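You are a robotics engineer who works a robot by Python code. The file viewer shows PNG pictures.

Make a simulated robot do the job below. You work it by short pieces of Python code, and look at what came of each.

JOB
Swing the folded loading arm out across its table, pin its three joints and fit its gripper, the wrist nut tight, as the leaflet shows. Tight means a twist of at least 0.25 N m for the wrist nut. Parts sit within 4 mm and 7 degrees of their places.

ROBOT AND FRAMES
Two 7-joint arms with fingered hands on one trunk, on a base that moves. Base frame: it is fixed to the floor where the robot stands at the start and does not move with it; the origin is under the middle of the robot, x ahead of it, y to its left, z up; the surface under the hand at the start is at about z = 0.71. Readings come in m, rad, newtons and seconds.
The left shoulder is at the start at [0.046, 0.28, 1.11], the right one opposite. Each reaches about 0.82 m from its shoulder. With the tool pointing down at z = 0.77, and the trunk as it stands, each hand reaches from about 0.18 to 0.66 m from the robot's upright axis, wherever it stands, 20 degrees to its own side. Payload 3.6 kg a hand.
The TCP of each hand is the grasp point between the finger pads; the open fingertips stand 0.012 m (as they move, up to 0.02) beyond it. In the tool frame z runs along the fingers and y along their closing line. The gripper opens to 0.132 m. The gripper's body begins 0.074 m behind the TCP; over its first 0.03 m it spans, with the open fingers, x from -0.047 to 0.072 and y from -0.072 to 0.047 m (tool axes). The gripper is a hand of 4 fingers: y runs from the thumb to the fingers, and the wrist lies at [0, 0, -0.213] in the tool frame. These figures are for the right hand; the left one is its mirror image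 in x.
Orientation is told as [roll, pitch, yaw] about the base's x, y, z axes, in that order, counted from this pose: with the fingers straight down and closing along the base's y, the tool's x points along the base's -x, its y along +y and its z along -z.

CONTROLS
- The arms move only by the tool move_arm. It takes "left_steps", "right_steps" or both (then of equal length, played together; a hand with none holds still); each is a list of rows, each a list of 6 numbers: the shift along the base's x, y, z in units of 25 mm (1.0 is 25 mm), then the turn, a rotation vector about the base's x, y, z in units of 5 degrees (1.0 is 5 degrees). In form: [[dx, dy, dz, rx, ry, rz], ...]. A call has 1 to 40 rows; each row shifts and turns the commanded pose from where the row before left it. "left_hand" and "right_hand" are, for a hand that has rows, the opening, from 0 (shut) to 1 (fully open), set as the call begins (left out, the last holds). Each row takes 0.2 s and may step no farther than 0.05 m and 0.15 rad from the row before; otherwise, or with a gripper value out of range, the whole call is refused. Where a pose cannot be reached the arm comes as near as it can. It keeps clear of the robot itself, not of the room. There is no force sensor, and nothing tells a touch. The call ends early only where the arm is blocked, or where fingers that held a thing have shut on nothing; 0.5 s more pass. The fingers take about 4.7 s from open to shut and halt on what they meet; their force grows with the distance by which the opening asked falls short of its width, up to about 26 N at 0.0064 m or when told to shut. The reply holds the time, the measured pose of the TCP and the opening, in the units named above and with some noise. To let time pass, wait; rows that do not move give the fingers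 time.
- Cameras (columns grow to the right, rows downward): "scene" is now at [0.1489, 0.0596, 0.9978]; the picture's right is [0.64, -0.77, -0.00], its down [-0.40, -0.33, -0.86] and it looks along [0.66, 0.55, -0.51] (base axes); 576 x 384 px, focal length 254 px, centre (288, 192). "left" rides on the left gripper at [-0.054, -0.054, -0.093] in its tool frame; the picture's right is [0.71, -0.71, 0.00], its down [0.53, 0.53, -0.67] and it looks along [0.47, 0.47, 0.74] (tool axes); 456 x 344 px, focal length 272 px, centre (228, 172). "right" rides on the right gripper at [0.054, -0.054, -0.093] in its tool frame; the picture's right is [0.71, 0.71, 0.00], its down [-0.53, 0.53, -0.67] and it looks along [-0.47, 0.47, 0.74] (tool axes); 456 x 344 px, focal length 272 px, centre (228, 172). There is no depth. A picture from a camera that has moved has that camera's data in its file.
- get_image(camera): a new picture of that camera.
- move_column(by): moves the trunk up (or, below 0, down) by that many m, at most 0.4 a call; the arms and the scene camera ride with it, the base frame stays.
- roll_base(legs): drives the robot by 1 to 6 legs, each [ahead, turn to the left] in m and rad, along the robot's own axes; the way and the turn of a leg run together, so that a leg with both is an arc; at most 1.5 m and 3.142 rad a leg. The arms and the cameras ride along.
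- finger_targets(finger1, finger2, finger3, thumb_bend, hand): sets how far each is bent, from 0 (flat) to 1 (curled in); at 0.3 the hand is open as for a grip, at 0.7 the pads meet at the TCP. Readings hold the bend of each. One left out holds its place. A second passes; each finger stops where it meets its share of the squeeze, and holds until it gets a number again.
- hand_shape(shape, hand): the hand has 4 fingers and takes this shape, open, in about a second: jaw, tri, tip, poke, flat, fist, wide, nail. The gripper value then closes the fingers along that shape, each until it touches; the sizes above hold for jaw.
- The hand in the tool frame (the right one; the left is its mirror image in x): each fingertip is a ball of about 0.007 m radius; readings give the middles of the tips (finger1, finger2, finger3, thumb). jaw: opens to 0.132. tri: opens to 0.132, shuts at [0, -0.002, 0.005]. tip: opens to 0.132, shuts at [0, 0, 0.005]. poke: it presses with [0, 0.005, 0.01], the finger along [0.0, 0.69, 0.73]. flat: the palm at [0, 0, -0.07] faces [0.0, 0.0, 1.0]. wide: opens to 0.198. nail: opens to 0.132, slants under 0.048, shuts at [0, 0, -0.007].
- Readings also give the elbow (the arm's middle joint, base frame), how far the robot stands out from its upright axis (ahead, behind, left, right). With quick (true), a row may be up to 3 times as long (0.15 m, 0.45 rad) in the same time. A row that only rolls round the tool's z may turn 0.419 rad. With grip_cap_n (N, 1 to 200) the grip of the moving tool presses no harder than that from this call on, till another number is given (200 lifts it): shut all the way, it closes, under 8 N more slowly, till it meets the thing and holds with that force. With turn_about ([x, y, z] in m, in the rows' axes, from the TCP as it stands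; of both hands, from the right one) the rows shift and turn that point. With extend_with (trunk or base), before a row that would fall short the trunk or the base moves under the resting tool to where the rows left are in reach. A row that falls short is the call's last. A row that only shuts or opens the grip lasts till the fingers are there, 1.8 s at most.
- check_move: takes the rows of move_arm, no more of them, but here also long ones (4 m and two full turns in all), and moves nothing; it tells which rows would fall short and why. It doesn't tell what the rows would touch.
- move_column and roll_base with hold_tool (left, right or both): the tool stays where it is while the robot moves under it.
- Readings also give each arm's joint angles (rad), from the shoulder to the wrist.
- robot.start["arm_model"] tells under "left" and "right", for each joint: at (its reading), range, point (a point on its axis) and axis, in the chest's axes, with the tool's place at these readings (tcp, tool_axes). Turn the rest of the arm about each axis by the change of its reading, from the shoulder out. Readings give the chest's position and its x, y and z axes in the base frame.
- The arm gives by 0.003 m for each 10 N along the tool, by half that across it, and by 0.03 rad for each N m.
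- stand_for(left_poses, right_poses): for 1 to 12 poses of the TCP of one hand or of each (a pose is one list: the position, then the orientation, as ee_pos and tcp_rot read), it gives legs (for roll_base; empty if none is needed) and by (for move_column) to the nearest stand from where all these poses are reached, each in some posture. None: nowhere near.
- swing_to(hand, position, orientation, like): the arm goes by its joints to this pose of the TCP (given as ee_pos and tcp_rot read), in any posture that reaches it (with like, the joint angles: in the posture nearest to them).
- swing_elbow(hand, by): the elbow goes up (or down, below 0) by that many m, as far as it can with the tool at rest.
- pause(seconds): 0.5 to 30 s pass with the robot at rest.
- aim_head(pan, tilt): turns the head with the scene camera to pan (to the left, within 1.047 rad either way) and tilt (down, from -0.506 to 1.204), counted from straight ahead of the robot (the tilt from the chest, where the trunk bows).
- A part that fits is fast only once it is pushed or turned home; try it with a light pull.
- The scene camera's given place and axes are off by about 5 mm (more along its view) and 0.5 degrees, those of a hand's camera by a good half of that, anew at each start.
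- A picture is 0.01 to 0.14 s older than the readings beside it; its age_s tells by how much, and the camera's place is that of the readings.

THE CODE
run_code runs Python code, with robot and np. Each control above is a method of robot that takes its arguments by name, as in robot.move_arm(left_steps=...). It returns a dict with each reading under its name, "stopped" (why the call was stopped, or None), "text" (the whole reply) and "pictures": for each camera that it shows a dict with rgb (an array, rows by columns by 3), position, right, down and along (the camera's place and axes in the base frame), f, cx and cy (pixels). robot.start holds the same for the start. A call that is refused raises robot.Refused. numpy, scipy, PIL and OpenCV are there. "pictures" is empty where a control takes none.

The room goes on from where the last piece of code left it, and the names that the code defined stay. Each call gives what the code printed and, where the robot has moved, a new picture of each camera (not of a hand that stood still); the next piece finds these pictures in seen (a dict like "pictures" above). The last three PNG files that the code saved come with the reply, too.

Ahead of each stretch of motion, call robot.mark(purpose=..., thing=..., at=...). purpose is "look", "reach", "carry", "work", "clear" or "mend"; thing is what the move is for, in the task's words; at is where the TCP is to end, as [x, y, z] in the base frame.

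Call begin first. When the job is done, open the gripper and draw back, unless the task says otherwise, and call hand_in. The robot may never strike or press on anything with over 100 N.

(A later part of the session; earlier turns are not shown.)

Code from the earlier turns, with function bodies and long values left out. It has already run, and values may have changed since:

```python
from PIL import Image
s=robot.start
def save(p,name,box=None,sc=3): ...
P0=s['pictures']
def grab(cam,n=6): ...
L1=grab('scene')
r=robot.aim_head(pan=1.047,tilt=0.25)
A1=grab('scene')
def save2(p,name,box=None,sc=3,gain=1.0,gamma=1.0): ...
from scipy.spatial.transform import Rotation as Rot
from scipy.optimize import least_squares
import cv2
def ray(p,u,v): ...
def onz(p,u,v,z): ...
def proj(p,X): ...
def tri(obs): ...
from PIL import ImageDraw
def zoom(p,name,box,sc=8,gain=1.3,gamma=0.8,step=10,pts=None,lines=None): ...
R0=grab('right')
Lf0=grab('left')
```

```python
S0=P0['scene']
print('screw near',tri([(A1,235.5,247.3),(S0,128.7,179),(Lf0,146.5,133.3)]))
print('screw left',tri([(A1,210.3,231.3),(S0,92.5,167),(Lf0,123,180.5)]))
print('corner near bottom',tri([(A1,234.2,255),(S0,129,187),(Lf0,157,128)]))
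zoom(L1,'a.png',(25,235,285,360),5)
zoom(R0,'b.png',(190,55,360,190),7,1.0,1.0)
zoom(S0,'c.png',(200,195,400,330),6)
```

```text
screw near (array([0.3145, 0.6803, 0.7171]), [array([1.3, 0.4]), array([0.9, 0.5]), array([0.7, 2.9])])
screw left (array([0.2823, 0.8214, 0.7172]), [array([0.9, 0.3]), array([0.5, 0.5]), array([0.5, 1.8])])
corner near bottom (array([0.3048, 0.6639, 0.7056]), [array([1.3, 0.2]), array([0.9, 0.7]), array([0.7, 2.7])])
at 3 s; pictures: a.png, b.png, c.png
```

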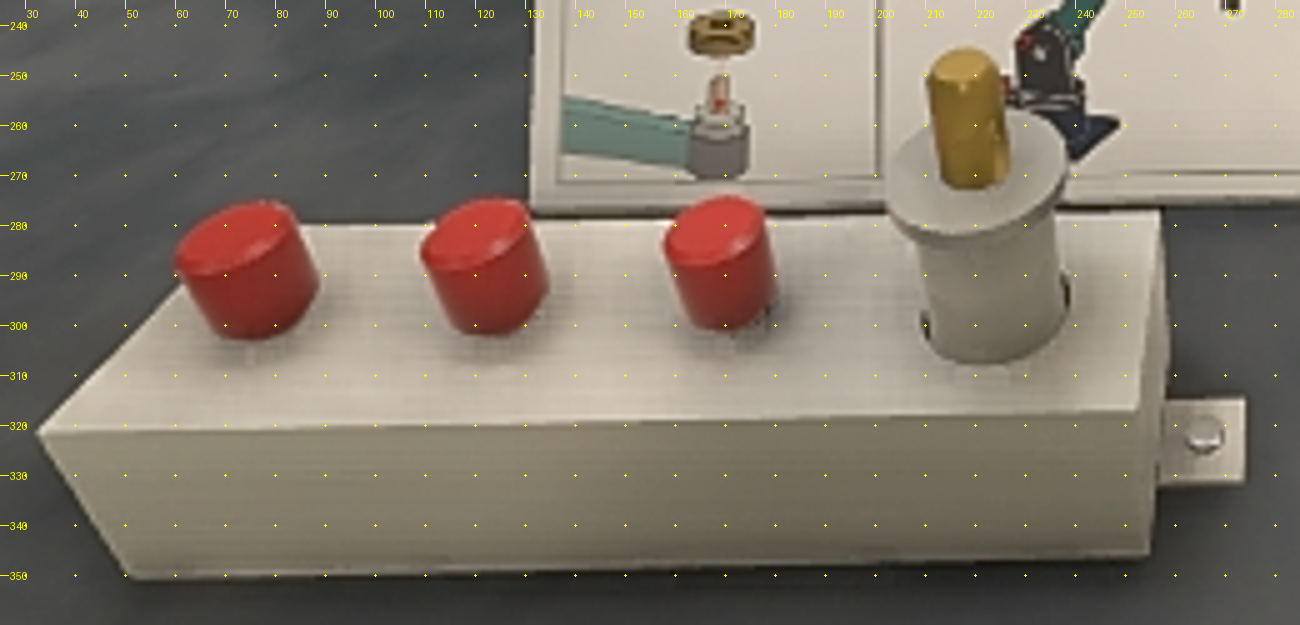

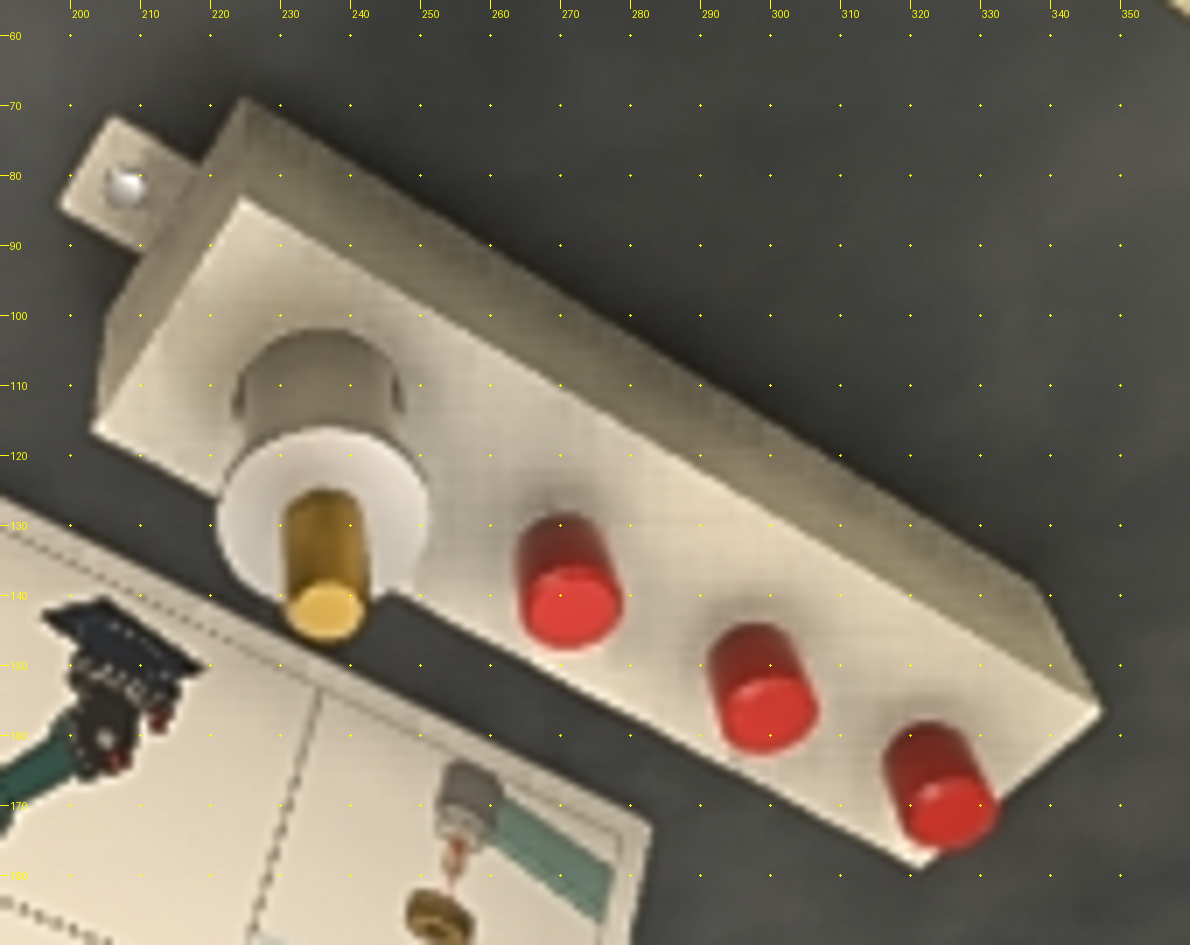

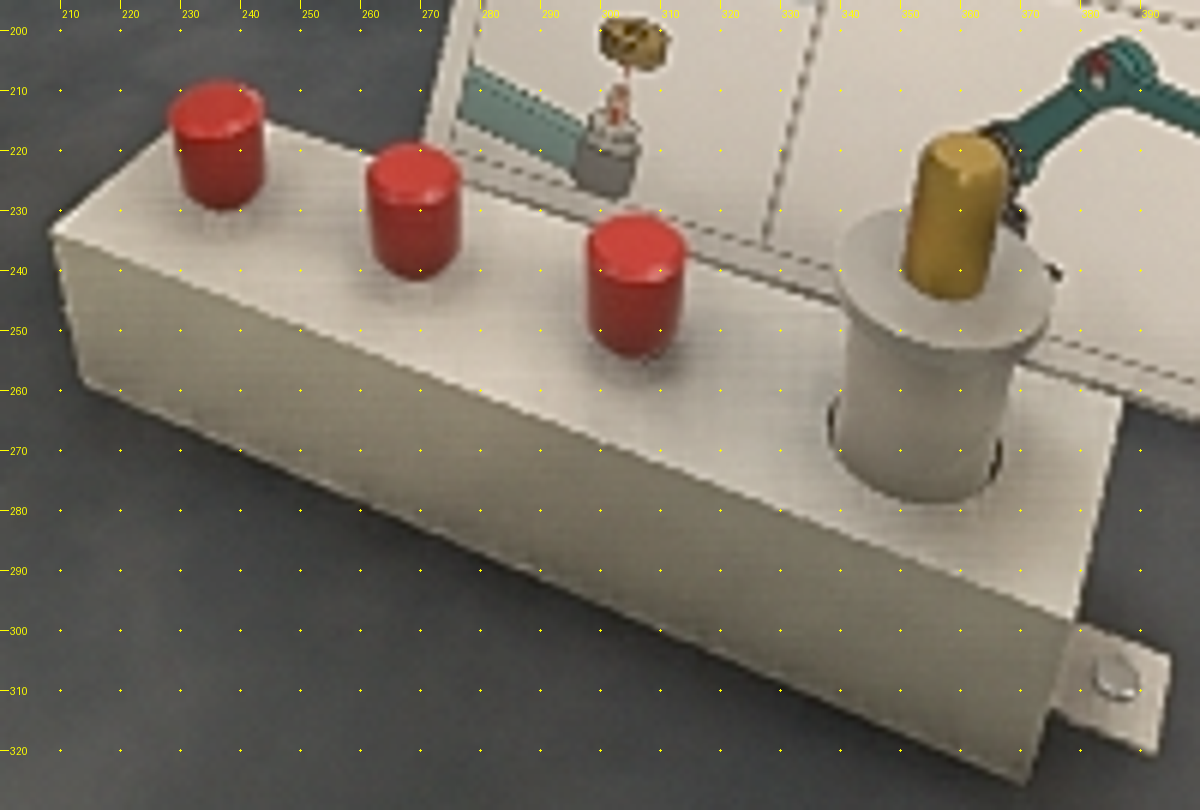

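```python
F={}
F['rack_FL_top']=[(L1,32.3,321.5),(R0,347.5,156.5),(S0,208.3,233.5)]
F['rack_FR_top']=[(L1,252.3,316.8),(R0,224.6,83),(S0,379,298.3)]
F['rack_BR_top']=[(L1,257,277.2),(R0,202.8,116.5),(S0,387.2,261.5)]
F['rack_FR_bot']=[(L1,254.7,346),(R0,224.8,68.7),(S0,371.3,325.8)]
F['rack_FL_bot']=[(L1,51,350.7),(R0,337.8,138.3),(S0,213.5,258.8)]
F['tab screw']=[(L1,265.8,321.5),(R0,207.8,81.7),(S0,386,307.7)]
F['pin1']=[(L1,71.7,282.3),(R0,325.5,171),(S0,236,213)]
F['pin2']=[(L1,120.2,281.5),(R0,299.7,157.2),(S0,268.8,223.7)]
F['pin3']=[(L1,168,280.8),(R0,271.5,141.7),(S0,306,236)]
F['stud']=[(L1,217.5,249.3),(R0,236.5,142.5),(S0,360.7,221)]
X={}
for k,o in F.items():
    X[k],e=tri(o);print(k,X[k],e)
zt=0.708
print('nut',tri([(L1,92.3,194),(R0,285.5,269),(S0,247.3,146.5),(A1,343,230.5)]))
for nm,p,u,v in [('plateL',A1,204,235.5),('plateN',A1,234.2,255),('plateR',A1,282.7,236),('tablefar',A1,274,201.7),('tableleft',A1,154,231),('tablefront',A1,161,311),('tablefront',A1,207,384),('tf',S0,0,230),('tf',S0,238,383),('tl',S0,0,180),('tb',A1,392,239),('tb',L1,0,187),('tr',L1,397,266),('tr',L1,470,380),('leafL',L1,131,278),('leafR',L1,394,273),('tcorner',Lf0,183,241),('tf',Lf0,370,33)]:
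    print(nm,onz(p,u,v,zt))
print('leaf top L',tri([(L1,137,93),(A1,421,159),(S0,307,59)]))
```

```text
rack_FL_top [0.2918 0.322  0.7636] [array([-1.7,  2.8]), array([0.6, 0.8]), array([ 1.8, -0.6])]
rack_FR_top [0.3468 0.0945 0.7602] [array([0.8, 3. ]), array([1.2, 2.5]), array([ 2.1, -0.2])]
rack_BR_top [0.4071 0.1086 0.7574] [array([0.8, 2.1]), array([1.3, 2. ]), array([ 1.6, -0.2])]
rack_FR_bot [0.3471 0.0947 0.7094] [array([1. , 2.8]), array([1.1, 2.2]), array([ 1.6, -0.2])]
rack_FL_bot [0.2913 0.3205 0.715 ] [array([-0.9,  2.9]), array([1.1, 1.2]), array([ 2. , -0.4])]
tab screw [0.3788 0.0899 0.7124] [array([1.1, 2.5]), array([1.3, 2.4]), array([ 1.7, -0.1])]
pin1 [0.3268 0.2996 0.7896] [array([-1.1,  2.2]), array([0.8, 1. ]), array([ 1.8, -0.3])]
pin2 [0.3402 0.2489 0.7878] [array([-0.8,  2.2]), array([0.8, 1.3]), array([ 1.9, -0.2])]
pin3 [0.3529 0.1969 0.7867] [array([-0.3,  2.3]), array([1. , 1.6]), array([ 1.9, -0.2])]
stud [0.3697 0.1383 0.8289] [array([0. , 1.7]), array([0.9, 1.4]), array([ 1.6, -0. ])]
nut (array([0.6304, 0.6186, 0.7203]), [array([-0.3,  1.1]), array([1.1, 1.4]), array([0.5, 0.3]), array([0.9, 0.2])])
plateL [0.2608 0.8245 0.708 ]
plateN [0.3009 0.6622 0.708 ]
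plateR [0.4646 0.702  0.708 ]
tablefar [0.6058 1.0369 0.708 ]
tableleft [0.1321 0.9387 0.708 ]
tablefront [0.1223 0.5302 0.708 ]
tablefront [0.1624 0.354  0.708 ]
tf [0.0916 0.6784 0.708 ]
tf [0.2074 0.1725 0.708 ]
tl [0.1189 0.9391 0.708 ]
tb [0.7307 0.5233 0.708 ]
tb [0.6406 0.9423 0.708 ]
tr [ 0.53   -0.0938  0.708 ]
tr [ 0.362  -0.1392  0.708 ]
leafL [0.4161 0.3242 0.708 ]
leafR [ 0.5118 -0.0861  0.708 ]
tcorner [0.0392 0.9182 0.708 ]
tf [0.1821 0.2955 0.708 ]
leaf top L (array([0.5746, 0.3678, 0.9681]), [array([-0. ,  0.6]), array([-0.1, -0.2]), array([ 0.3, -0.3])])
at 3 s; pictures: none, as the robot has not moved
```

```python
for cam in ['scene','left']:
    for i in range(5):
        r=robot.get_image(camera=cam);p=r['pictures'][cam]
        print(cam,np.array(p['position']),np.array(p['along']),r.get('left_ee_pos'),r.get('left_tcp_rot'),r.get('robot x, y, heading'),r.get('time'))
print(r.keys()); print(r['text'])
import inspect
print([m for m in dir(robot) if not m.startswith('_')])
```

```text
scene [0.1258 0.0839 1.0255] [ 0.4847  0.8385 -0.2488] None None None None
scene [0.1258 0.0839 1.0255] [ 0.4847  0.8385 -0.2488] None None None None
scene [0.1258 0.0839 1.0255] [ 0.4847  0.8385 -0.2488] None None None None
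scene [0.1258 0.0839 1.0255] [ 0.4847  0.8385 -0.2488] None None None None
scene [0.1258 0.0839 1.0255] [ 0.4847  0.8385 -0.2488] None None None None
left [0.4159 0.3614 1.1481] [-0.474   0.4741 -0.7419] None None None None
left [0.4159 0.3614 1.1481] [-0.474   0.4741 -0.7419] None None None None
left [0.4159 0.3614 1.1481] [-0.474   0.4741 -0.7419] None None None None
left [0.4159 0.3614 1.1481] [-0.474   0.4741 -0.7419] None None None None
left [0.4159 0.3614 1.1481] [-0.474   0.4741 -0.7419] None None None None
dict_keys(['stopped', 'text', 'taken', 'pictures'])
taken
['Refused', 'start']
at 3 s; pictures: none, as the robot has not moved
```

```python
S0['cam']='scene';L1['cam']='scene';A1['cam']='scene';R0['cam']='right';Lf0['cam']='left'
sift=cv2.SIFT_create(contrastThreshold=0.02)
def feats(p):
    g=cv2.cvtColor(p['rgb'],cv2.COLOR_RGB2GRAY)
    g=cv2.resize(g,None,fx=2,fy=2,interpolation=cv2.INTER_CUBIC)
    k,d=sift.detectAndCompute(g,None)
    return (np.array([q.pt for q in k])-0.25+0.5)/2,d
def match(p,q,th=5):
    a,da=feats(p);b,db=feats(q)
    m=cv2.BFMatcher().knnMatch(da,db,k=2)
    out=[]
    for x,y in m:
        if x.distance<0.7*y.distance:
            o=[(p,*a[x.queryIdx]),(q,*b[x.trainIdx])]
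            Xx,e=tri(o)
            if np.abs(e).max()<th and (Xx-p['position'])@p['along']>0.05: out.append(o)
    return out
M=[]
for p,q in [(S0,L1),(S0,A1),(L1,A1),(S0,R0),(L1,R0),(A1,R0)]:
    m=match(p,q);print(len(m));M+=m
def camR(p): return np.stack([p['right'],p['down'],p['along']],1)
def orth(R):
    u,_,v=np.linalg.svd(R);return u@v
def projc(p,X,c):
    R=orth(camR(p)); o=np.array(p['position'])+R@c[:3]; R=R@Rot.from_rotvec(c[3:6]).as_matrix()
    Y=(np.atleast_2d(X)-o)@R
    xy=Y[:,:2]/Y[:,2:]
    r2=(xy**2).sum(1,keepdims=True)
    return xy*(1+c[6]*r2)*p['f']*(1+c[7])+[p['cx'],p['cy']]
cams=['scene','left','right']
def bundle(tracks,k1s=0.05,fs=0.01,sig=0.4):
    X0=np.array([tri(t)[0] for t in tracks])
    pics={}
    for i,t in enumerate(tracks):
        for p,u,v in t: pics.setdefault(id(p),[p,[],[]]);pics[id(p)][1].append(i);pics[id(p)][2].append((u,v))
    pr=np.array([[.003,.003,.005,.006,.006,.006,k1s,fs],[.002,.002,.003,.004,.004,.004,k1s,fs],[.002,.002,.003,.004,.004,.004,k1s,fs]])
    def res(x):
        C=x[:24].reshape(3,8);XX=x[24:].reshape(-1,3)
        r=[(C/pr).ravel()]
        for p,idx,uv in pics.values():
            r.append(((projc(p,XX[idx],C[cams.index(p['cam'])])-np.array(uv))/sig).ravel())
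        return np.concatenate(r)
    from scipy.sparse import lil_matrix
    n=24+sum(2*len(v[1]) for v in pics.values())
    J=lil_matrix((n,24+3*len(tracks)),dtype=int);k=24
    for i in range(24):J[i,i]=1
    for p,idx,uv in pics.values():
        c=cams.index(p['cam'])
        for i in idx:
            J[k:k+2,8*c:8*c+8]=1;J[k:k+2,24+3*i:27+3*i]=1;k+=2
    from scipy.optimize._numdiff import approx_derivative
    jac=lambda x:approx_derivative(res,x,sparsity=J,abs_step=1e-6).toarray()
    s=least_squares(res,np.r_[np.zeros(24),X0.ravel()],jac=jac,loss='soft_l1',max_nfev=40)
    cov=np.linalg.inv(s.jac.T@s.jac)
    return s.x[:24].reshape(3,8),s.x[24:].reshape(-1,3),s.fun[24:]*sig,np.sqrt(np.diag(cov))[:24].reshape(3,8)
F['screwN']=[(A1,235.5,247.3),(S0,128.7,179),(Lf0,146.5,133.3)]
F['screwL']=[(A1,210.3,231.3),(S0,92.5,167),(Lf0,123,180.5)]
F['cornerN']=[(A1,234.2,255),(S0,129,187),(Lf0,157,128)]
T=list(F.values())+M
C,XX,rr,sd=bundle(T)
print(C,sd,np.median(np.abs(rr)),np.std(rr),sep='\n')
for k,x in zip(F,XX):print(k,x)
```

```text
209
150
119
122
77
36
[[ 0.0071 -0.0008  0.0001  0.0031  0.007   0.0009 -0.0026 -0.0069]
 [-0.0003  0.0001  0.0002  0.0002 -0.0007  0.0004  0.0014  0.0011]
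 [-0.0058  0.004  -0.0052  0.0008 -0.0056  0.007   0.0105  0.0072]]
[[0.0004 0.0008 0.0028 0.001  0.0014 0.0006 0.0016 0.004 ]
 [0.002  0.0017 0.0029 0.0031 0.004  0.0038 0.0489 0.0089]
 [0.0026 0.0025 0.0044 0.0025 0.0032 0.0015 0.0091 0.0093]]
0.05902196236132795
0.6071115463595036
rack_FL_top [0.3021 0.3276 0.7554]
rack_FR_top [0.3534 0.0888 0.7591]
rack_BR_top [0.4145 0.1025 0.7565]
rack_FR_bot [0.3534 0.0887 0.708 ]
rack_FL_bot [0.3016 0.3264 0.7048]
tab screw [0.3855 0.0837 0.7111]
pin1 [0.3373 0.302  0.7844]
pin2 [0.3499 0.2484 0.7839]
pin3 [0.3617 0.1939 0.7841]
stud [0.3776 0.1335 0.828 ]
screwN [0.3204 0.6725 0.7224]
screwL [0.2885 0.8099 0.7239]
cornerN [0.3107 0.6567 0.7105]
at 3 s; pictures: none, as the robot has not moved
```

```python
T=list(F.values())+M[::2]
C,XX,rr,sd=bundle(T,1e-5,1e-5)
print(C,sd,np.median(np.abs(rr)),np.std(rr),sep='\n')
for k,x in zip(F,XX):print(k,x);X[k]=x
def cal(p,CC=None):
    c=(C if CC is None else CC)[cams.index(p['cam'])]
    R=orth(camR(p));q=dict(p);q['position']=np.array(p['position'])+R@c[:3]
    R=R@Rot.from_rotvec(c[3:6]).as_matrix();q['right'],q['down'],q['along']=R.T
    return q
a1=cal(A1);s0=cal(S0);l1=cal(L1);lf0=cal(Lf0);r0=cal(R0)
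zt=0.708
for nm,p,u,v in [('plateL',a1,204,235.5),('plateN',a1,234.2,255),('plateR',a1,282.7,236),('tablefar',a1,274,201.7),('tableleft',a1,154,231),('tablefront',a1,161,311),('tablefront',a1,207,384),('tf',s0,0,230),('tf',s0,238,383),('tl',s0,0,180),('tb',a1,392,239),('tb',l1,0,187),('tr',l1,397,266),('tr',l1,470,380),('leafL',l1,131,278),('leafR',l1,394,273),('tcorner',lf0,183,241),('tf',lf0,370,33)]:
    print(nm,onz(p,u,v,zt))
```

```text
[[ 0.0068 -0.0014 -0.0029  0.0032  0.0054  0.0004 -0.     -0.    ]
 [-0.0006  0.0006  0.0004 -0.0007 -0.0013  0.0003  0.      0.    ]
 [-0.0069  0.0046 -0.0013  0.0005 -0.0016  0.0054  0.      0.    ]]
[[0.0004 0.001  0.0017 0.0013 0.0017 0.0007 0.     0.    ]
 [0.0021 0.0017 0.0029 0.0032 0.0043 0.0038 0.     0.    ]
 [0.0026 0.0028 0.0008 0.0025 0.0026 0.0016 0.     0.    ]]
0.06204781753297084
0.6406673825605272
rack_FL_top [0.3015 0.3279 0.7564]
rack_FR_top [0.3539 0.0897 0.7585]
rack_BR_top [0.4148 0.1035 0.7566]
rack_FR_bot [0.3539 0.0896 0.7075]
rack_FL_bot [0.301  0.3265 0.7059]
tab screw [0.3858 0.0846 0.711 ]
pin1 [0.3369 0.303  0.7848]
pin2 [0.3498 0.2496 0.784 ]
pin3 [0.362  0.1952 0.7838]
stud [0.3778 0.1343 0.8283]
screwN [0.3203 0.674  0.7224]
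screwL [0.2885 0.8119 0.7238]
cornerN [0.3106 0.6581 0.7107]
plateL [0.272  0.8285 0.708 ]
plateN [0.3116 0.6634 0.708 ]
plateR [0.478  0.7039 0.708 ]
tablefar [0.6246 1.0459 0.708 ]
tableleft [0.1422 0.9448 0.708 ]
tablefront [0.1301 0.5298 0.708 ]
tablefront [0.1696 0.3514 0.708 ]
tf [0.0982 0.6779 0.708 ]
tf [0.2127 0.1671 0.708 ]
tl [0.1271 0.9411 0.708 ]
tb [0.7472 0.5216 0.708 ]
tb [0.6505 0.9417 0.708 ]
tr [ 0.5348 -0.1046  0.708 ]
tr [ 0.3639 -0.1495  0.708 ]
leafL [0.4206 0.3186 0.708 ]
leafR [ 0.5163 -0.0967  0.708 ]
tcorner [0.0392 0.9208 0.708 ]
tf [0.1819 0.2971 0.708 ]
at 3 s; pictures: none, as the robot has not moved
```

```python
th=np.radians(13.2)
e1=np.array([np.cos(th),np.sin(th),0]);e2=np.array([-np.sin(th),np.cos(th),0]);ez=np.array([0,0,1.])
RT=np.stack([e1,e2,ez],1)
def W(*t): return RT@np.array(t if len(t)==3 else t[0],float)
def Tb(x): return np.array(x)@RT
R00=np.diag([-1.,1,-1])
def rpy2R(r): return Rot.from_euler('xyz',r).as_matrix()@R00
def R2rpy(R): return Rot.from_matrix(R@R00.T).as_euler('xyz')
nut=tri([(l1,92.3,194),(r0,285.5,269),(s0,247.3,146.5),(a1,343,230.5)]);print(nut,Tb(nut[0]))
for k in X: print(k,Tb(X[k]))
for h in ['left','right']:
    for z in [0.72]:
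        try: print(h,robot.stand_for(**{h+'_poses':[list(nut[0][:2])+[z,0,0,0]]})['text'])
        except Exception as e: print(e)
for x in [0.6,0.65,0.7,0.75,0.8,0.9]:
    print(x,robot.stand_for(right_poses=[[x,-0.25,0.72,0,0,0]])['text'].replace('\n','; '))
print(robot.check_move(right_steps=[[18,-11,-11,0,0,0]])['text'])
save2(Lf0,'a.png',None,2.5)
```

```text
(array([0.6398, 0.6141, 0.7229]), [array([0.1, 0.1]), array([0.9, 1. ]), array([0.3, 0.4]), array([0.4, 0.4])]) [0.7632 0.4517 0.7229]
rack_FL_top [0.3684 0.2504 0.7564]
rack_FR_top [0.3651 0.0065 0.7585]
rack_BR_top [0.4274 0.006  0.7566]
rack_FR_bot [0.365  0.0064 0.7075]
rack_FL_bot [0.3676 0.2492 0.7059]
tab screw [ 0.3949 -0.0058  0.711 ]
pin1 [0.3971 0.218  0.7848]
pin2 [0.3976 0.1631 0.784 ]
pin3 [0.397  0.1074 0.7838]
stud [0.3985 0.0445 0.8283]
screwN [0.4657 0.583  0.7224]
screwL [0.4663 0.7246 0.7238]
cornerN [0.4527 0.5698 0.7107]
left legs: [[0.0, 1.107], [0.1677, 0.0], [0.0, -1.368]]
by: -0.1
right legs: [[0.0, 1.374], [0.3824, 0.0], [0.0, -0.326]]
by: 0.0
0.6 legs: [[0.0, 0.524]]; by: 0.0
0.65 legs: [[0.0, 0.524]]; by: -0.1
0.7 legs: [[0.0, 0.524]]; by: -0.3
0.75 legs: [[0.075, 0.0], [0.0, 1.047]]; by: 0.0
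0.8 legs: [[0.075, 0.0], [0.0, 1.047]]; by: -0.1
0.9 legs: [[0.0, -1.25], [0.4743, 0.0], [0.0, 2.82]]; by: -0.2
right hand would fall short: row 1 (row 1: the arm is stretched; short by 0.132 m and 0.0 rad; no clear posture reaches the last pose from here; it does with the base 0.1 m ahead and 0.0 to the left and the trunk moved by -0.3; with extend_with the robot looks for a place from which the rows are in reach)
right fingertips at the last pose, as now bent (base frame): [[0.665, -0.236, 0.743], [0.737, -0.164, 0.743], [0.809, -0.236, 0.743], [0.737, -0.309, 0.743]]
at 3 s; pictures: scene, a.png
```

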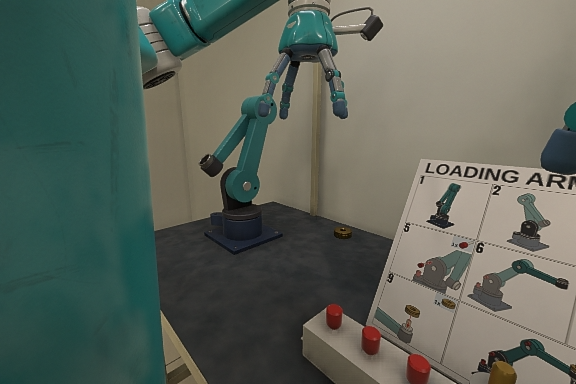

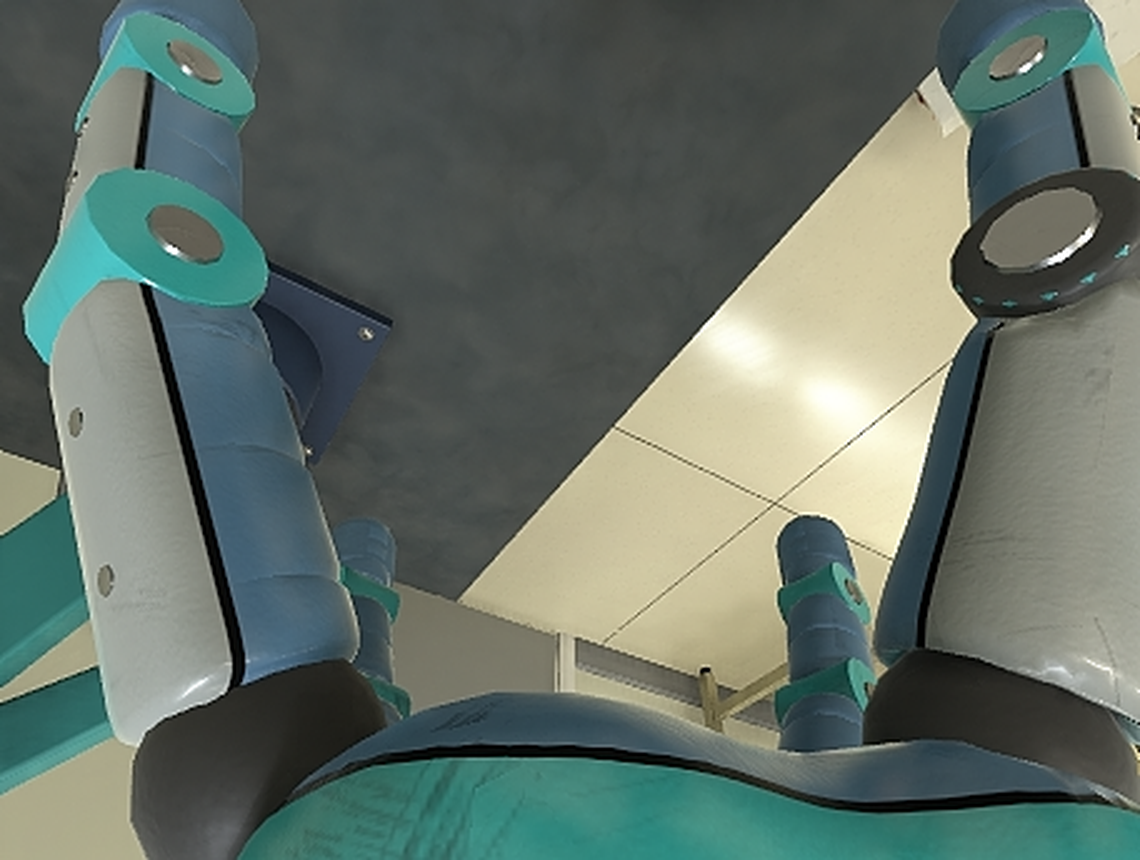

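```python
AM=robot.start['arm_model']
def rodr(a,t):
    K=np.array([[0,-a[2],a[1]],[a[2],0,-a[0]],[-a[1],a[0],0]]);return np.eye(3)+np.sin(t)*K+(1-np.cos(t))*K@K
AMn={h:dict(at=np.array(m['at']),pt=np.array(m['point']),ax=np.array(m['axis'])/np.linalg.norm(m['axis'],axis=1)[:,None],tcp=np.array(m['tcp']),R=orth(np.array(m['tool_axes'])),rng=np.array(m['range'])) for h,m in AM.items()}
def fk(h,q):
    m=AMn[h];R=np.eye(3);t=np.zeros(3);P=[];A=[]
    for i in range(7):
        P.append(R@m['pt'][i]+t);A.append(R@m['ax'][i])
        Ri=rodr(m['ax'][i],q[i]-m['at'][i]);t=t+R@(m['pt'][i]-Ri@m['pt'][i]);R=R@Ri
    return R@m['tcp']+t,R@m['R'],np.array(P),np.array(A)
Rc0=orth(np.array(s['chest axes']).T);pc0=np.array(s['chest position'])
for h in AMn:
    p,R,P,A=fk(h,s[h+'_joint angles']);print(Rc0@p+pc0,R2rpy(Rc0@R),s[h+'_ee_pos']);print(P@Rc0.T+pc0)
for nm,u,v in [('white',374,45),('wall',226,256),('wall2',244,256),('leg',282,268)]: print(nm,Tb(onz(lf0,u,v,0)))
print('table leg',Tb(onz(s0,102,358,0)))
# loading arm rough: plane of the upper arm's outer face
def onplane(p,u,v,p0,n):
    o,d=ray(p,u,v);return o+d*((p0-o)@n)/(d@n)
cb=np.array([0.375,0.766,0.708])
c1=onz(a1,228,209.7,0.79);c2=onz(a1,251.5,204.2,0.79);print('cheek base',Tb(c1),Tb(c2),np.degrees(np.arctan2(*(Tb(c2-c1)[[1,0]]))),Tb(cb))
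for nm,u,v in [('cap',247,186.2),('hole',255.3,187.8),('elbow',266.5,109.5),('ehole',271.9,104.5),('hubbot',245,202.3),('hubR',259.5,186)]:
    print(nm,Tb(onplane(a1,u,v,cb-0.03*e2,e2)))
for nm,u,v in [('sleevetop',204.5,159.7),('sleevebot',217,171)]:
    print(nm,Tb(onplane(a1,u,v,cb+0.02*e2,e2)))
for nm,u,v in [('disc top front',241,215.3),('disc bot',241,220),('cyl bot',243,240.5)]:
    n=(cb-a1['position']);n[2]=0;n/=np.linalg.norm(n)
    print(nm,Tb(onplane(a1,u,v,cb-0.058*n,n)))
```

```text
[0.3599 0.4165 1.0554] [-0.0003  0.0956  0.0004] [0.3608, 0.4163, 1.0541]
[[0.0294 0.2153 1.1028]
 [0.0455 0.2811 1.1091]
 [0.0698 0.3713 1.1157]
 [0.1509 0.5741 1.1447]
 [0.2293 0.539  1.1892]
 [0.36   0.4165 1.2683]
 [0.36   0.4165 1.2133]]
[0.2864 0.0398 1.0223] [ 0.      0.0942 -0.0008] [0.2866, 0.04, 1.0201]
[[ 0.0295 -0.2139  1.1028]
 [ 0.0505 -0.2759  1.1212]
 [ 0.1432 -0.2648  1.1149]
 [ 0.3572 -0.2124  1.1122]
 [ 0.353  -0.1247  1.1525]
 [ 0.2863  0.0398  1.2351]
 [ 0.2863  0.0398  1.1802]]
white [-0.1952  0.2527  0.    ]
wall [-0.514   1.9106  0.    ]
wall2 [-0.6348  1.836   0.    ]
leg [-1.0094  1.825   0.    ]
table leg [0.2953 0.8427 0.    ]
cheek base [0.5121 0.6931 0.79  ] [0.5961 0.6909 0.79  ] -1.4880947382899457 [0.54   0.6601 0.708 ]
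cap [0.5405 0.6301 0.8681]
hole [0.5689 0.6301 0.8588]
elbow [0.6162 0.6301 1.0773]
ehole [0.6362 0.6301 1.0918]
hubbot [0.5315 0.6301 0.8227]
hubR [0.5842 0.6301 0.8618]
sleevetop [0.4447 0.6801 0.9462]
sleevebot [0.4782 0.6801 0.9124]
disc top front [0.5056 0.6133 0.7944]
disc bot [0.5051 0.6137 0.7807]
cyl bot [0.5074 0.6121 0.7191]
at 3 s; pictures: none, as the robot has not moved
```

```python
for h in AMn: AMn[h]['R']=orth(np.array(AM[h]['tool_axes']).T)
_grab=grab
def grab(cam,n=4):
    p=_grab(cam,n);p['cam']=cam;return p
robot.mark(purpose="look",thing="floor along the table",at=list(s['right_ee_pos']))
r=robot.aim_head(pan=0.6,tilt=1.2)
D1=grab('scene');d1=cal(D1);print(d1['position'])
circ=lambda c,r,n=ez,N=40:[np.array(c)+r*(np.cos(t)*perp(n)+np.sin(t)*np.cross(n,perp(n))) for t in np.linspace(0,2*np.pi,N+1)]
def perp(n):
    a=np.cross(n,[0,0,1.]) if abs(n[2])<0.9 else np.cross(n,[1.,0,0]);return a/np.linalg.norm(a)
zoom(d1,'a.png',(0,0,576,384),2.4,step=50)
```

```text
[0.1285 0.0271 0.9495]
at 5 s; pictures: scene, a.png
```

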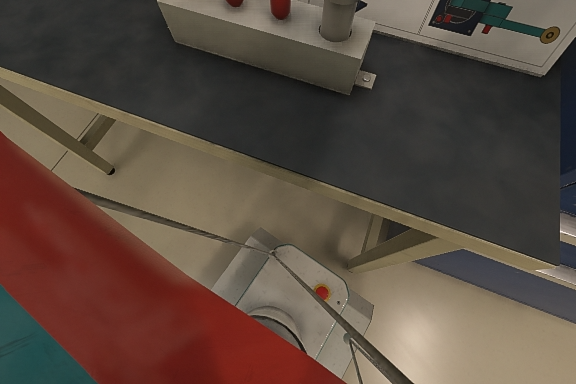

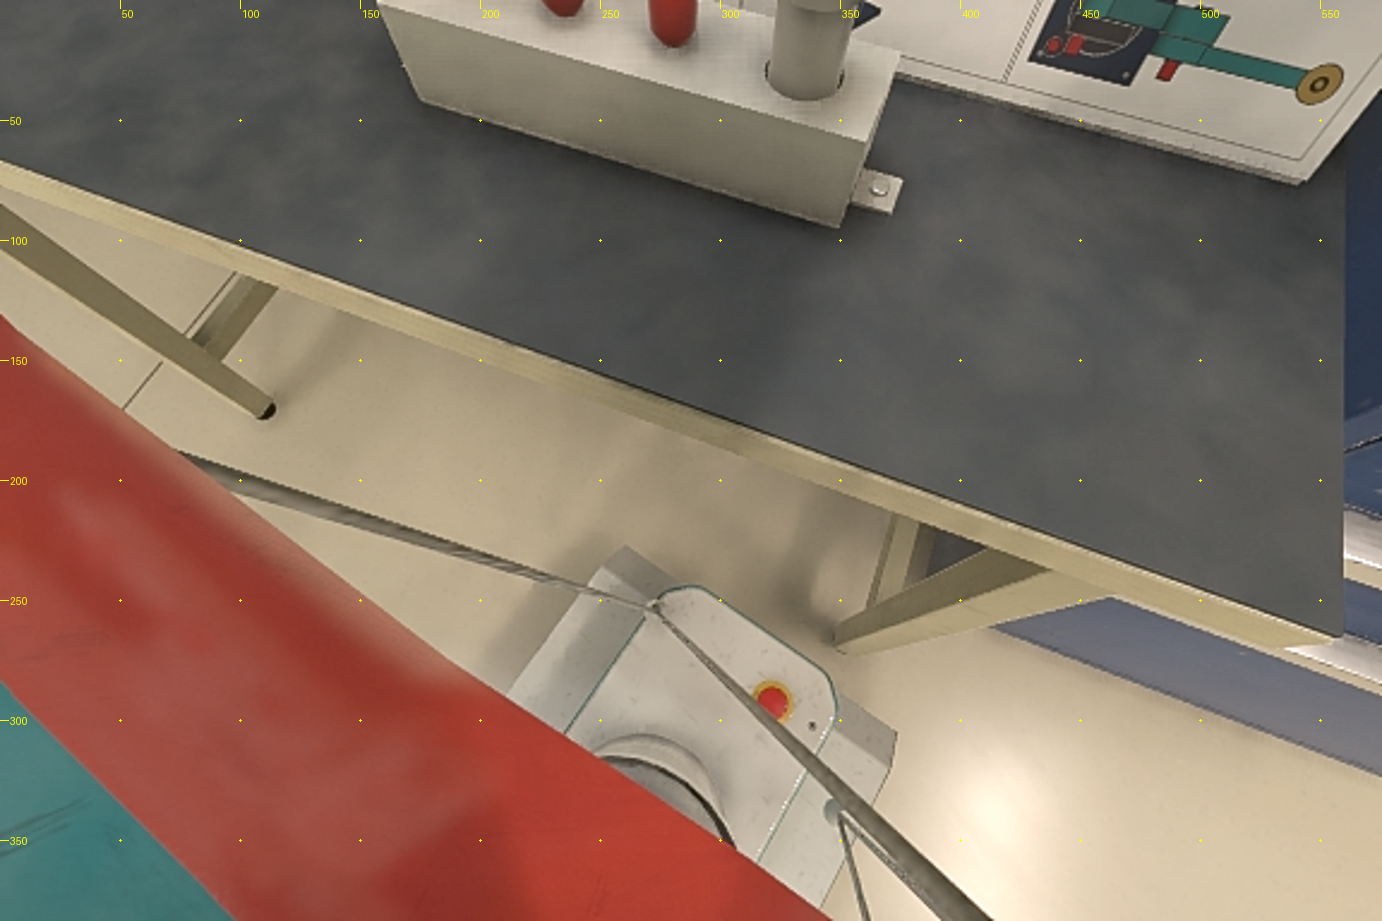

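```python
zoom(d1,'a.png',(190,200,420,384),6,step=10)
for z in [0.08,0.12,0.16,0.2,0.25,0.3]:
    print(z,[onz(d1,u,v,z)[:2] for u,v in [(261,227),(373.5,305),(251,236),(372,319),(211,289),(342,378),(292,244),(346,284),(273,253),(349,338)]])
print('leg R',onz(d1,349,267,0),Tb(onz(d1,349,267,0)),'leg L',Tb(onz(d1,112,171,0)))
print('edge',Tb(onz(d1,0,66,zt)),Tb(onz(d1,559,266,zt)))
print('cabinet',Tb(onz(d1,411,262,0)),Tb(onz(d1,575,323,0)))
```

```text
0.08 [array([0.2496, 0.2194]), array([ 0.2487, -0.2207]), array([0.2048, 0.229 ]), array([ 0.2108, -0.2352]), array([-0.0032,  0.2308]), array([ 0.0267, -0.2346]), array([0.2619, 0.0971]), array([ 0.254 , -0.1186]), array([0.2008, 0.133 ]), array([ 0.1258, -0.2018])]
0.12 [array([0.244 , 0.2106]), array([ 0.2432, -0.2093]), array([0.2012, 0.2197]), array([ 0.207 , -0.2231]), array([0.0029, 0.2214]), array([ 0.0313, -0.2226]), array([0.2558, 0.0938]), array([ 0.2483, -0.1119]), array([0.1975, 0.1281]), array([ 0.126 , -0.1913])]
0.16 [array([0.2385, 0.2017]), array([ 0.2377, -0.1979]), array([0.1977, 0.2104]), array([ 0.2032, -0.211 ]), array([0.0089, 0.2121]), array([ 0.036 , -0.2105]), array([0.2496, 0.0906]), array([ 0.2425, -0.1052]), array([0.1942, 0.1232]), array([ 0.1261, -0.1807])]
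0.2 [array([0.2329, 0.1929]), array([ 0.2321, -0.1865]), array([0.1942, 0.2011]), array([ 0.1994, -0.199 ]), array([0.015 , 0.2027]), array([ 0.0407, -0.1985]), array([0.2435, 0.0874]), array([ 0.2367, -0.0985]), array([0.1908, 0.1184]), array([ 0.1262, -0.1702])]
0.25 [array([0.2259, 0.1818]), array([ 0.2252, -0.1723]), array([0.1898, 0.1895]), array([ 0.1947, -0.1839]), array([0.0226, 0.191 ]), array([ 0.0466, -0.1835]), array([0.2358, 0.0834]), array([ 0.2295, -0.0901]), array([0.1867, 0.1123]), array([ 0.1263, -0.1571])]
0.3 [array([0.219 , 0.1708]), array([ 0.2183, -0.158 ]), array([0.1855, 0.1779]), array([ 0.19  , -0.1688]), array([0.0301, 0.1793]), array([ 0.0524, -0.1684]), array([0.2281, 0.0793]), array([ 0.2223, -0.0818]), array([0.1825, 0.1062]), array([ 0.1265, -0.1439])]
leg R [ 0.322  -0.1124  0.    ] [ 0.2879 -0.183   0.    ] leg L [0.3018 0.8402 0.    ]
edge [0.2471 0.4302 0.708 ] [ 0.242  -0.2293  0.708 ]
cabinet [ 0.3863 -0.3886  0.    ] [ 0.388  -0.9425  0.    ]
at 5 s; pictures: a.png
```

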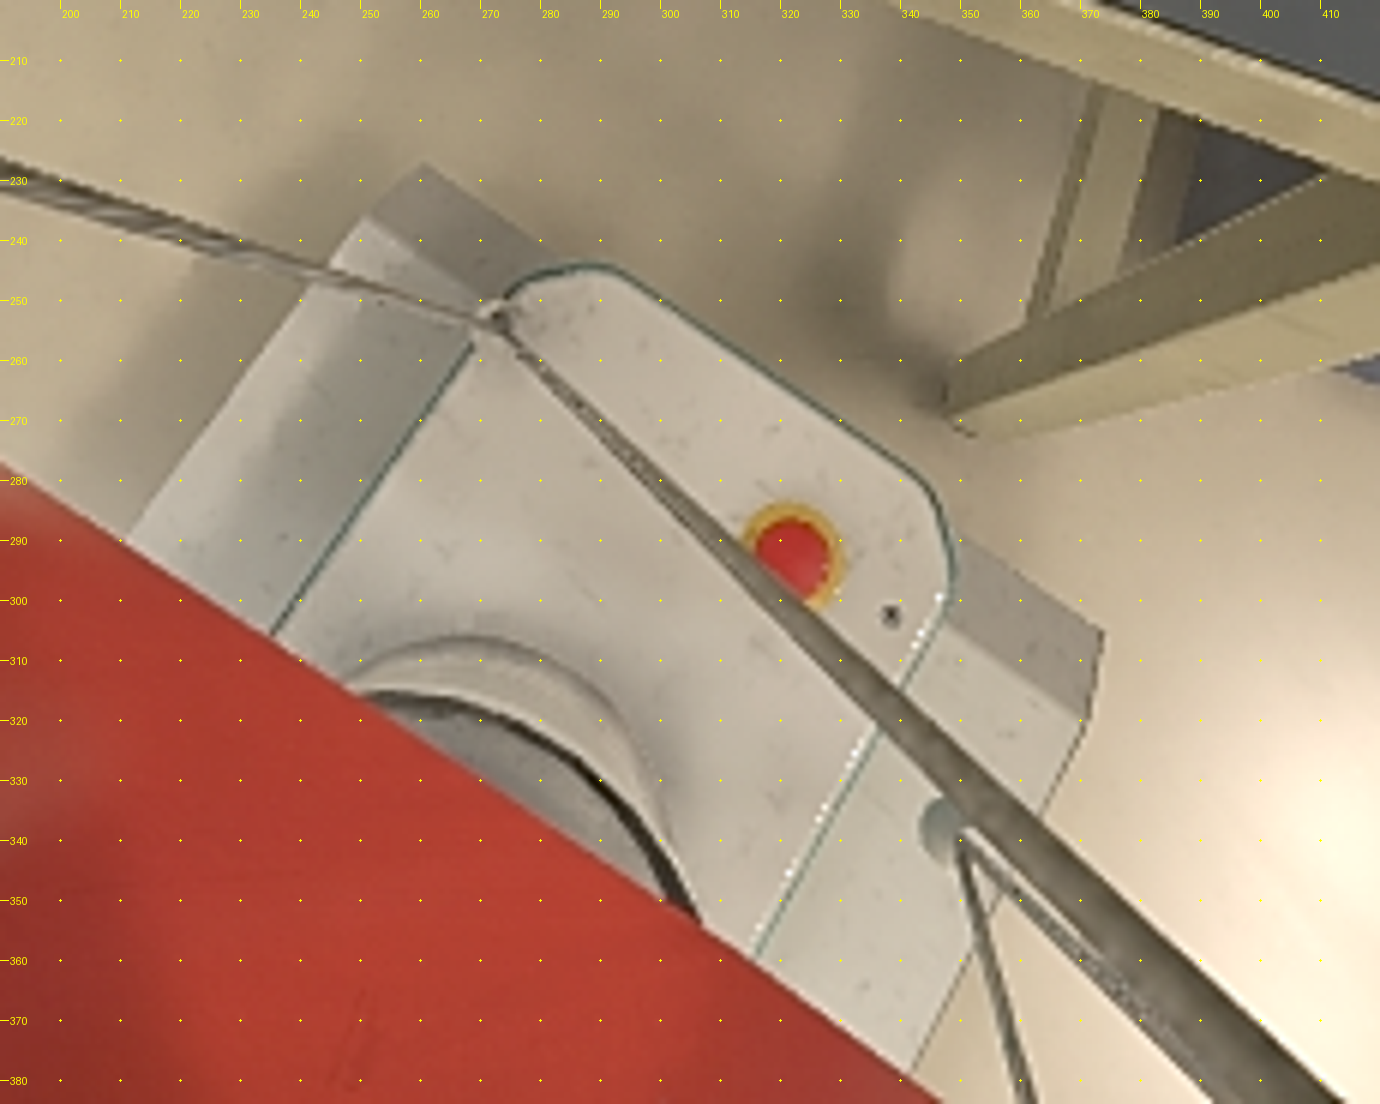

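```python
def frame(z,y):
    z=np.array(z,float);z/=np.linalg.norm(z);y=np.array(y,float);y=y-z*(y@z);y/=np.linalg.norm(y)
    return np.stack([np.cross(y,z),y,z],1)
def ik(h,p,R,q0,it=80,center=0.02):
    q=np.array(q0,float);m=AMn[h];lo,hi=m['rng'].T
    for k in range(it):
        pp,RR,P,A=fk(h,q)
        e=np.r_[p-pp,0.3*Rot.from_matrix(R@RR.T).as_rotvec()]
        J=np.vstack([np.cross(A,pp-P).T,0.3*A.T])
        Ji=J.T@np.linalg.inv(J@J.T+1e-4*np.eye(6))
        dq=Ji@e
        if k<it-10:
            x=(q-(lo+hi)/2)/((hi-lo)/2)
            dq+=(np.eye(7)-Ji@J)@(-center*10*x**5)
        n=np.abs(dq).max()
        if n>0.3:dq*=0.3/n
        q=np.clip(q+dq,lo,hi)
    pp,RR,P,A=fk(h,q)
    return q,np.linalg.norm(p-pp)+0.3*np.linalg.norm(Rot.from_matrix(R@RR.T).as_rotvec()),P
Rz=lambda a:rodr(ez,a)
def chest_at(u,w,hd,dz): 
    return Rz(hd)@(pc0+[0,0,dz])+[u,w,0],Rz(hd)@Rc0
sn,cs=np.sin(np.radians(25)),np.cos(np.radians(25))
keys={'sleeve0':((0.46,0.68,0.93),(1,0,-1),(0,1,0)),'sleeve1':((0.52,0.58,0.93),(0,1,-1),(-1,0,0)),
'rack1':((0.397,0.218,0.78),(sn,0,-cs),(0,1,0)),'hole1':((0.483,0.717,0.815),(sn,0,-cs),(0,1,0)),'hole1up':((0.483,0.717,0.88),(sn,0,-cs),(0,1,0)),
'hub0':((0.515,0.735,1.077),(1,0,0),(0,1,0)),'hub1':((0.515,0.535,1.048),(1,0,0),(0,1,0)),
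'rack2':((0.397,0.163,0.78),(0,0,-1),(0,1,0)),'hole2a':((0.42,0.685,0.886),(1,0,0),(0,1,0)),'hole2':((0.49,0.685,0.886),(1,0,0),(0,1,0)),
'fore0':((0.52,0.57,0.85),(1,0,0),(0,1,0)),'fore1':((0.52,0.33,1.048),(1,0,0),(0,1,0)),
'hole3a':((0.42,0.535,1.073),(1,0,0),(0,1,0)),'hole3':((0.49,0.535,1.073),(1,0,0),(0,1,0)),
'grip':((0.398,0.045,0.82),(0,0,-1),(0,1,0)),'gripup':((0.52,0.33,1.22),(0,0,-1),(0,1,0))}
for st in [(-0.05,0.68,0,0.1),(-0.08,0.68,0,0.1),(-0.05,0.6,0,0.1)]:
    pc,Rc=chest_at(*st);print(st)
    for k,(p,z,y) in keys.items():
        q,e,P=ik('right',Rc.T@(np.array(p)-pc),Rc.T@frame(z,y),AMn['right']['at'])
        print('  %-8s'%k,np.round(q,2),round(e,4),np.round(Rc@P[3]+pc,2))
print('cab top',Tb(onplane(l1,384,88,W(0,-0.25,0),e2)),Tb(onplane(l1,560,139,W(0,-0.25,0),e2)))
```

```text
(-0.05, 0.68, 0, 0.1)
  sleeve0  [ 1.49  0.36 -1.6   1.71  0.61 -1.42  0.3 ] 0.0 [0.31 0.41 1.18]
  sleeve1  [ 0.98  0.53 -0.66  1.11  1.62 -1.29 -2.68] 0.0 [0.26 0.3  1.07]
  rack1    [ 0.49  1.32 -1.02  1.73  0.88 -0.7  -0.77] 0.0 [0.09 0.11 1.13]
  hole1    [ 1.25  0.1  -1.41  1.08  0.8  -1.2  -0.18] 0.0 [0.28 0.46 1.09]
  hole1up  [ 1.42  0.18 -1.45  1.23  0.96 -1.27 -0.11] 0.0 [0.3  0.45 1.14]
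  hub0     [ 1.25  0.15 -1.32  1.54 -0.39 -1.61  0.03] 0.0 [0.29 0.45 1.1 ]
  hub1     [ 0.82  0.67 -1.08  2.01 -0.56 -1.35 -0.09] 0.0 [0.22 0.26 1.04]
  rack2    [ 0.67  1.18 -0.98  1.29  1.4  -1.15 -1.36] 0.0 [0.14 0.14 1.11]
  hole2a   [ 0.48  0.09 -1.22  1.49 -1.15 -1.32  0.03] 0.0 [0.12 0.41 0.92]
  hole2    [ 0.71  0.09 -1.26  1.29 -0.96 -1.3   0.18] 0.0 [0.18 0.42 0.96]
  fore0    [ 0.65  0.36 -1.24  1.35 -1.01 -1.16  0.35] 0.0 [0.18 0.34 0.96]
  fore1    [ 0.67  1.27 -1.03  2.06 -0.57 -0.97  0.33] 0.0 [0.12 0.12 1.13]
  hole3a   [ 0.47  0.5  -0.87  2.34 -0.72 -1.4  -0.51] 0.0 [0.14 0.28 0.95]
  hole3    [ 0.79  0.66 -1.03  2.13 -0.54 -1.42 -0.2 ] 0.0 [0.21 0.26 1.03]
  grip     [ 0.69  1.2  -0.83  0.9   1.49 -1.26 -1.8 ] 0.0 [0.14 0.13 1.12]
  gripup   [ 1.94  0.99 -1.58  0.91  1.95 -1.8  -1.24] 0.0 [0.25 0.27 1.36]
(-0.08, 0.68, 0, 0.1)
  sleeve0  [ 1.43  0.35 -1.53  1.61  0.59 -1.38  0.18] 0.0 [0.28 0.4  1.16]
  sleeve1  [ 1.07  0.44 -0.62  0.87  1.61 -1.33 -2.81] 0.0 [0.25 0.34 1.08]
  rack1    [ 0.55  1.25 -1.01  1.63  0.95 -0.72 -0.87] 0.0 [0.07 0.12 1.12]
  hole1    [ 1.26  0.04 -1.36  0.89  0.82 -1.14 -0.31] 0.0 [0.25 0.48 1.09]
  hole1up  [ 1.4   0.14 -1.4   1.07  0.96 -1.23 -0.25] 0.0 [0.27 0.46 1.14]
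  hub0     [ 1.28  0.15 -1.31  1.44 -0.37 -1.51  0.06] 0.0 [0.26 0.45 1.1 ]
  hub1     [ 0.9   0.67 -1.12  1.9  -0.51 -1.31 -0.02] 0.0 [0.2  0.26 1.06]
  rack2    [ 0.75  1.1  -0.99  1.13  1.41 -1.18 -1.43] 0.0 [0.13 0.15 1.11]
  hole2a   [ 0.58  0.09 -1.23  1.41 -1.07 -1.32  0.09] 0.0 [0.12 0.41 0.94]
  hole2    [ 0.8   0.08 -1.29  1.17 -0.89 -1.27  0.26] 0.0 [0.17 0.43 0.98]
  fore0    [ 0.72  0.33 -1.26  1.23 -0.97 -1.12  0.41] 0.0 [0.17 0.35 0.97]
  fore1    [ 0.71  1.21 -1.01  1.95 -0.55 -0.9   0.3 ] 0.0 [0.11 0.13 1.13]
  hole3a   [ 0.62  0.59 -0.93  2.26 -0.64 -1.43 -0.37] 0.0 [0.14 0.27 0.99]
  hole3    [ 0.89  0.69 -1.08  2.03 -0.48 -1.39 -0.1 ] 0.0 [0.2  0.26 1.06]
  grip     [ 0.81  1.07 -0.84  0.65  1.45 -1.29 -1.9 ] 0.0 [0.15 0.16 1.12]
  gripup   [ 1.9   0.81 -1.51  0.57  1.85 -1.86 -1.4 ] 0.0 [0.25 0.31 1.34]
(-0.05, 0.6, 0, 0.1)
  sleeve0  [ 1.55  0.11 -1.59  1.43  0.68 -1.4   0.27] 0.0 [0.3  0.41 1.17]
  sleeve1  [ 1.07  0.39 -0.75  1.04  1.59 -1.19 -2.6 ] 0.0 [0.28 0.27 1.08]
  rack1    [ 0.57  1.21 -1.09  1.86  0.69 -0.88 -0.53] 0.0 [0.11 0.05 1.1 ]
  hole1    [ 1.34 -0.27 -1.39  0.52  0.88 -1.09 -0.34] 0.0 [0.24 0.49 1.1 ]
  hole1up  [ 1.48 -0.12 -1.42  0.81  1.01 -1.22 -0.23] 0.0 [0.27 0.46 1.14]
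  hub0     [ 1.44 -0.09 -1.42  1.19 -0.23 -1.56  0.17] 0.0 [0.27 0.45 1.13]
  hub1     [ 0.88  0.42 -1.11  1.85 -0.61 -1.42 -0.16] 0.0 [0.24 0.25 1.02]
  rack2    [ 0.75  1.15 -1.09  1.48  1.32 -1.16 -1.09] 0.0 [0.15 0.07 1.11]
  hole2a   [ 0.64 -0.15 -1.31  1.18 -1.08 -1.4   0.13] 0.0 [0.15 0.41 0.95]
  hole2    [ 0.86 -0.17 -1.36  0.93 -0.87 -1.33  0.3 ] 0.0 [0.19 0.43 0.99]
  fore0    [ 0.73  0.13 -1.29  1.14 -0.98 -1.21  0.35] 0.0 [0.19 0.33 0.96]
  fore1    [ 0.77  1.07 -1.09  2.09 -0.52 -1.16  0.15] 0.0 [0.17 0.08 1.1 ]
  hole3a   [ 0.58  0.27 -0.99  2.17 -0.83 -1.49 -0.53] 0.0 [0.16 0.28 0.95]
  hole3    [ 0.85  0.4  -1.06  1.97 -0.61 -1.49 -0.27] 0.0 [0.23 0.26 1.01]
  grip     [ 0.69  1.26 -0.93  1.26  1.47 -1.21 -1.47] 0.0 [0.13 0.05 1.14]
  gripup   [ 1.97  0.87 -1.55  0.96  1.98 -1.78 -1.07] 0.0 [0.26 0.22 1.36]
cab top [ 0.744  -0.25    0.9745] [ 0.3615 -0.25    0.9596]
at 5 s; pictures: none, as the robot has not moved
```

```python
s42,c42=np.sin(np.radians(42)),np.cos(np.radians(42));q2=np.sqrt(.5)
MT={'right':(np.array([0.0544,-0.0544,-0.093]),np.array([[q2,q2,0],[-c42*q2,c42*q2,-s42],[-s42*q2,s42*q2,c42]]).T),
    'left':(np.array([-0.0544,-0.0544,-0.093]),np.array([[q2,-q2,0],[c42*q2,c42*q2,-s42],[s42*q2,s42*q2,c42]]).T)}
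def tcp_of(p):
    t,Rm=MT[p['cam']];R=orth(camR(p))@Rm.T
    return np.array(p['position'])-R@t,R
def tcp(h): return tcp_of(grab(h,1))
def rows_of(poses):
    out=[]
    for (p0,R0_),(p1,R1) in zip(poses[:-1],poses[1:]):
        out.append([float(x) for x in np.r_[(p1-p0)/0.025,np.degrees(Rot.from_matrix(R1@R0_.T).as_rotvec())/5]])
    return out
def chk(h,ways):
    return robot.check_move(**{h+'_steps':rows_of([tcp(h)]+list(ways))})['text']
print(tcp('left'),tcp('right'))
for st in [(-0.06,0.66,0,0.1)]:
    print(st)
    for k,(p,z,y) in keys.items():
        pr=Rz(-st[2])@(np.array(p)-[st[0],st[1],st[3]]);R=Rz(-st[2])@frame(z,y)
        print(k,chk('right',[(np.array([0.45,-0.2,0.9]),frame((1,0,-1),(0,1,0))),(pr,R)]).split('\n')[0])
```

```text
(array([0.3615, 0.4158, 1.0552]), array([[-1.    ,  0.001 , -0.0019],
       [ 0.001 ,  1.    ,  0.0007],
       [ 0.0019,  0.0007, -1.    ]])) (array([0.2871, 0.0385, 1.0187]), array([[-1.    ,  0.0007, -0.002 ],
       [ 0.0007,  1.    , -0.0002],
       [ 0.002 , -0.0002, -1.    ]]))
(-0.06, 0.66, 0, 0.1)
sleeve0 every row is in reach
sleeve1 every row is in reach
rack1 every row is in reach
hole1 every row is in reach
hole1up every row is in reach
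hub0 every row is in reach
hub1 every row is in reach
rack2 every row is in reach
hole2a every row is in reach
hole2 every row is in reach
fore0 every row is in reach
fore1 every row is in reach
hole3a every row is in reach
hole3 every row is in reach
grip every row is in reach
gripup every row is in reach
at 5 s; pictures: scene
```

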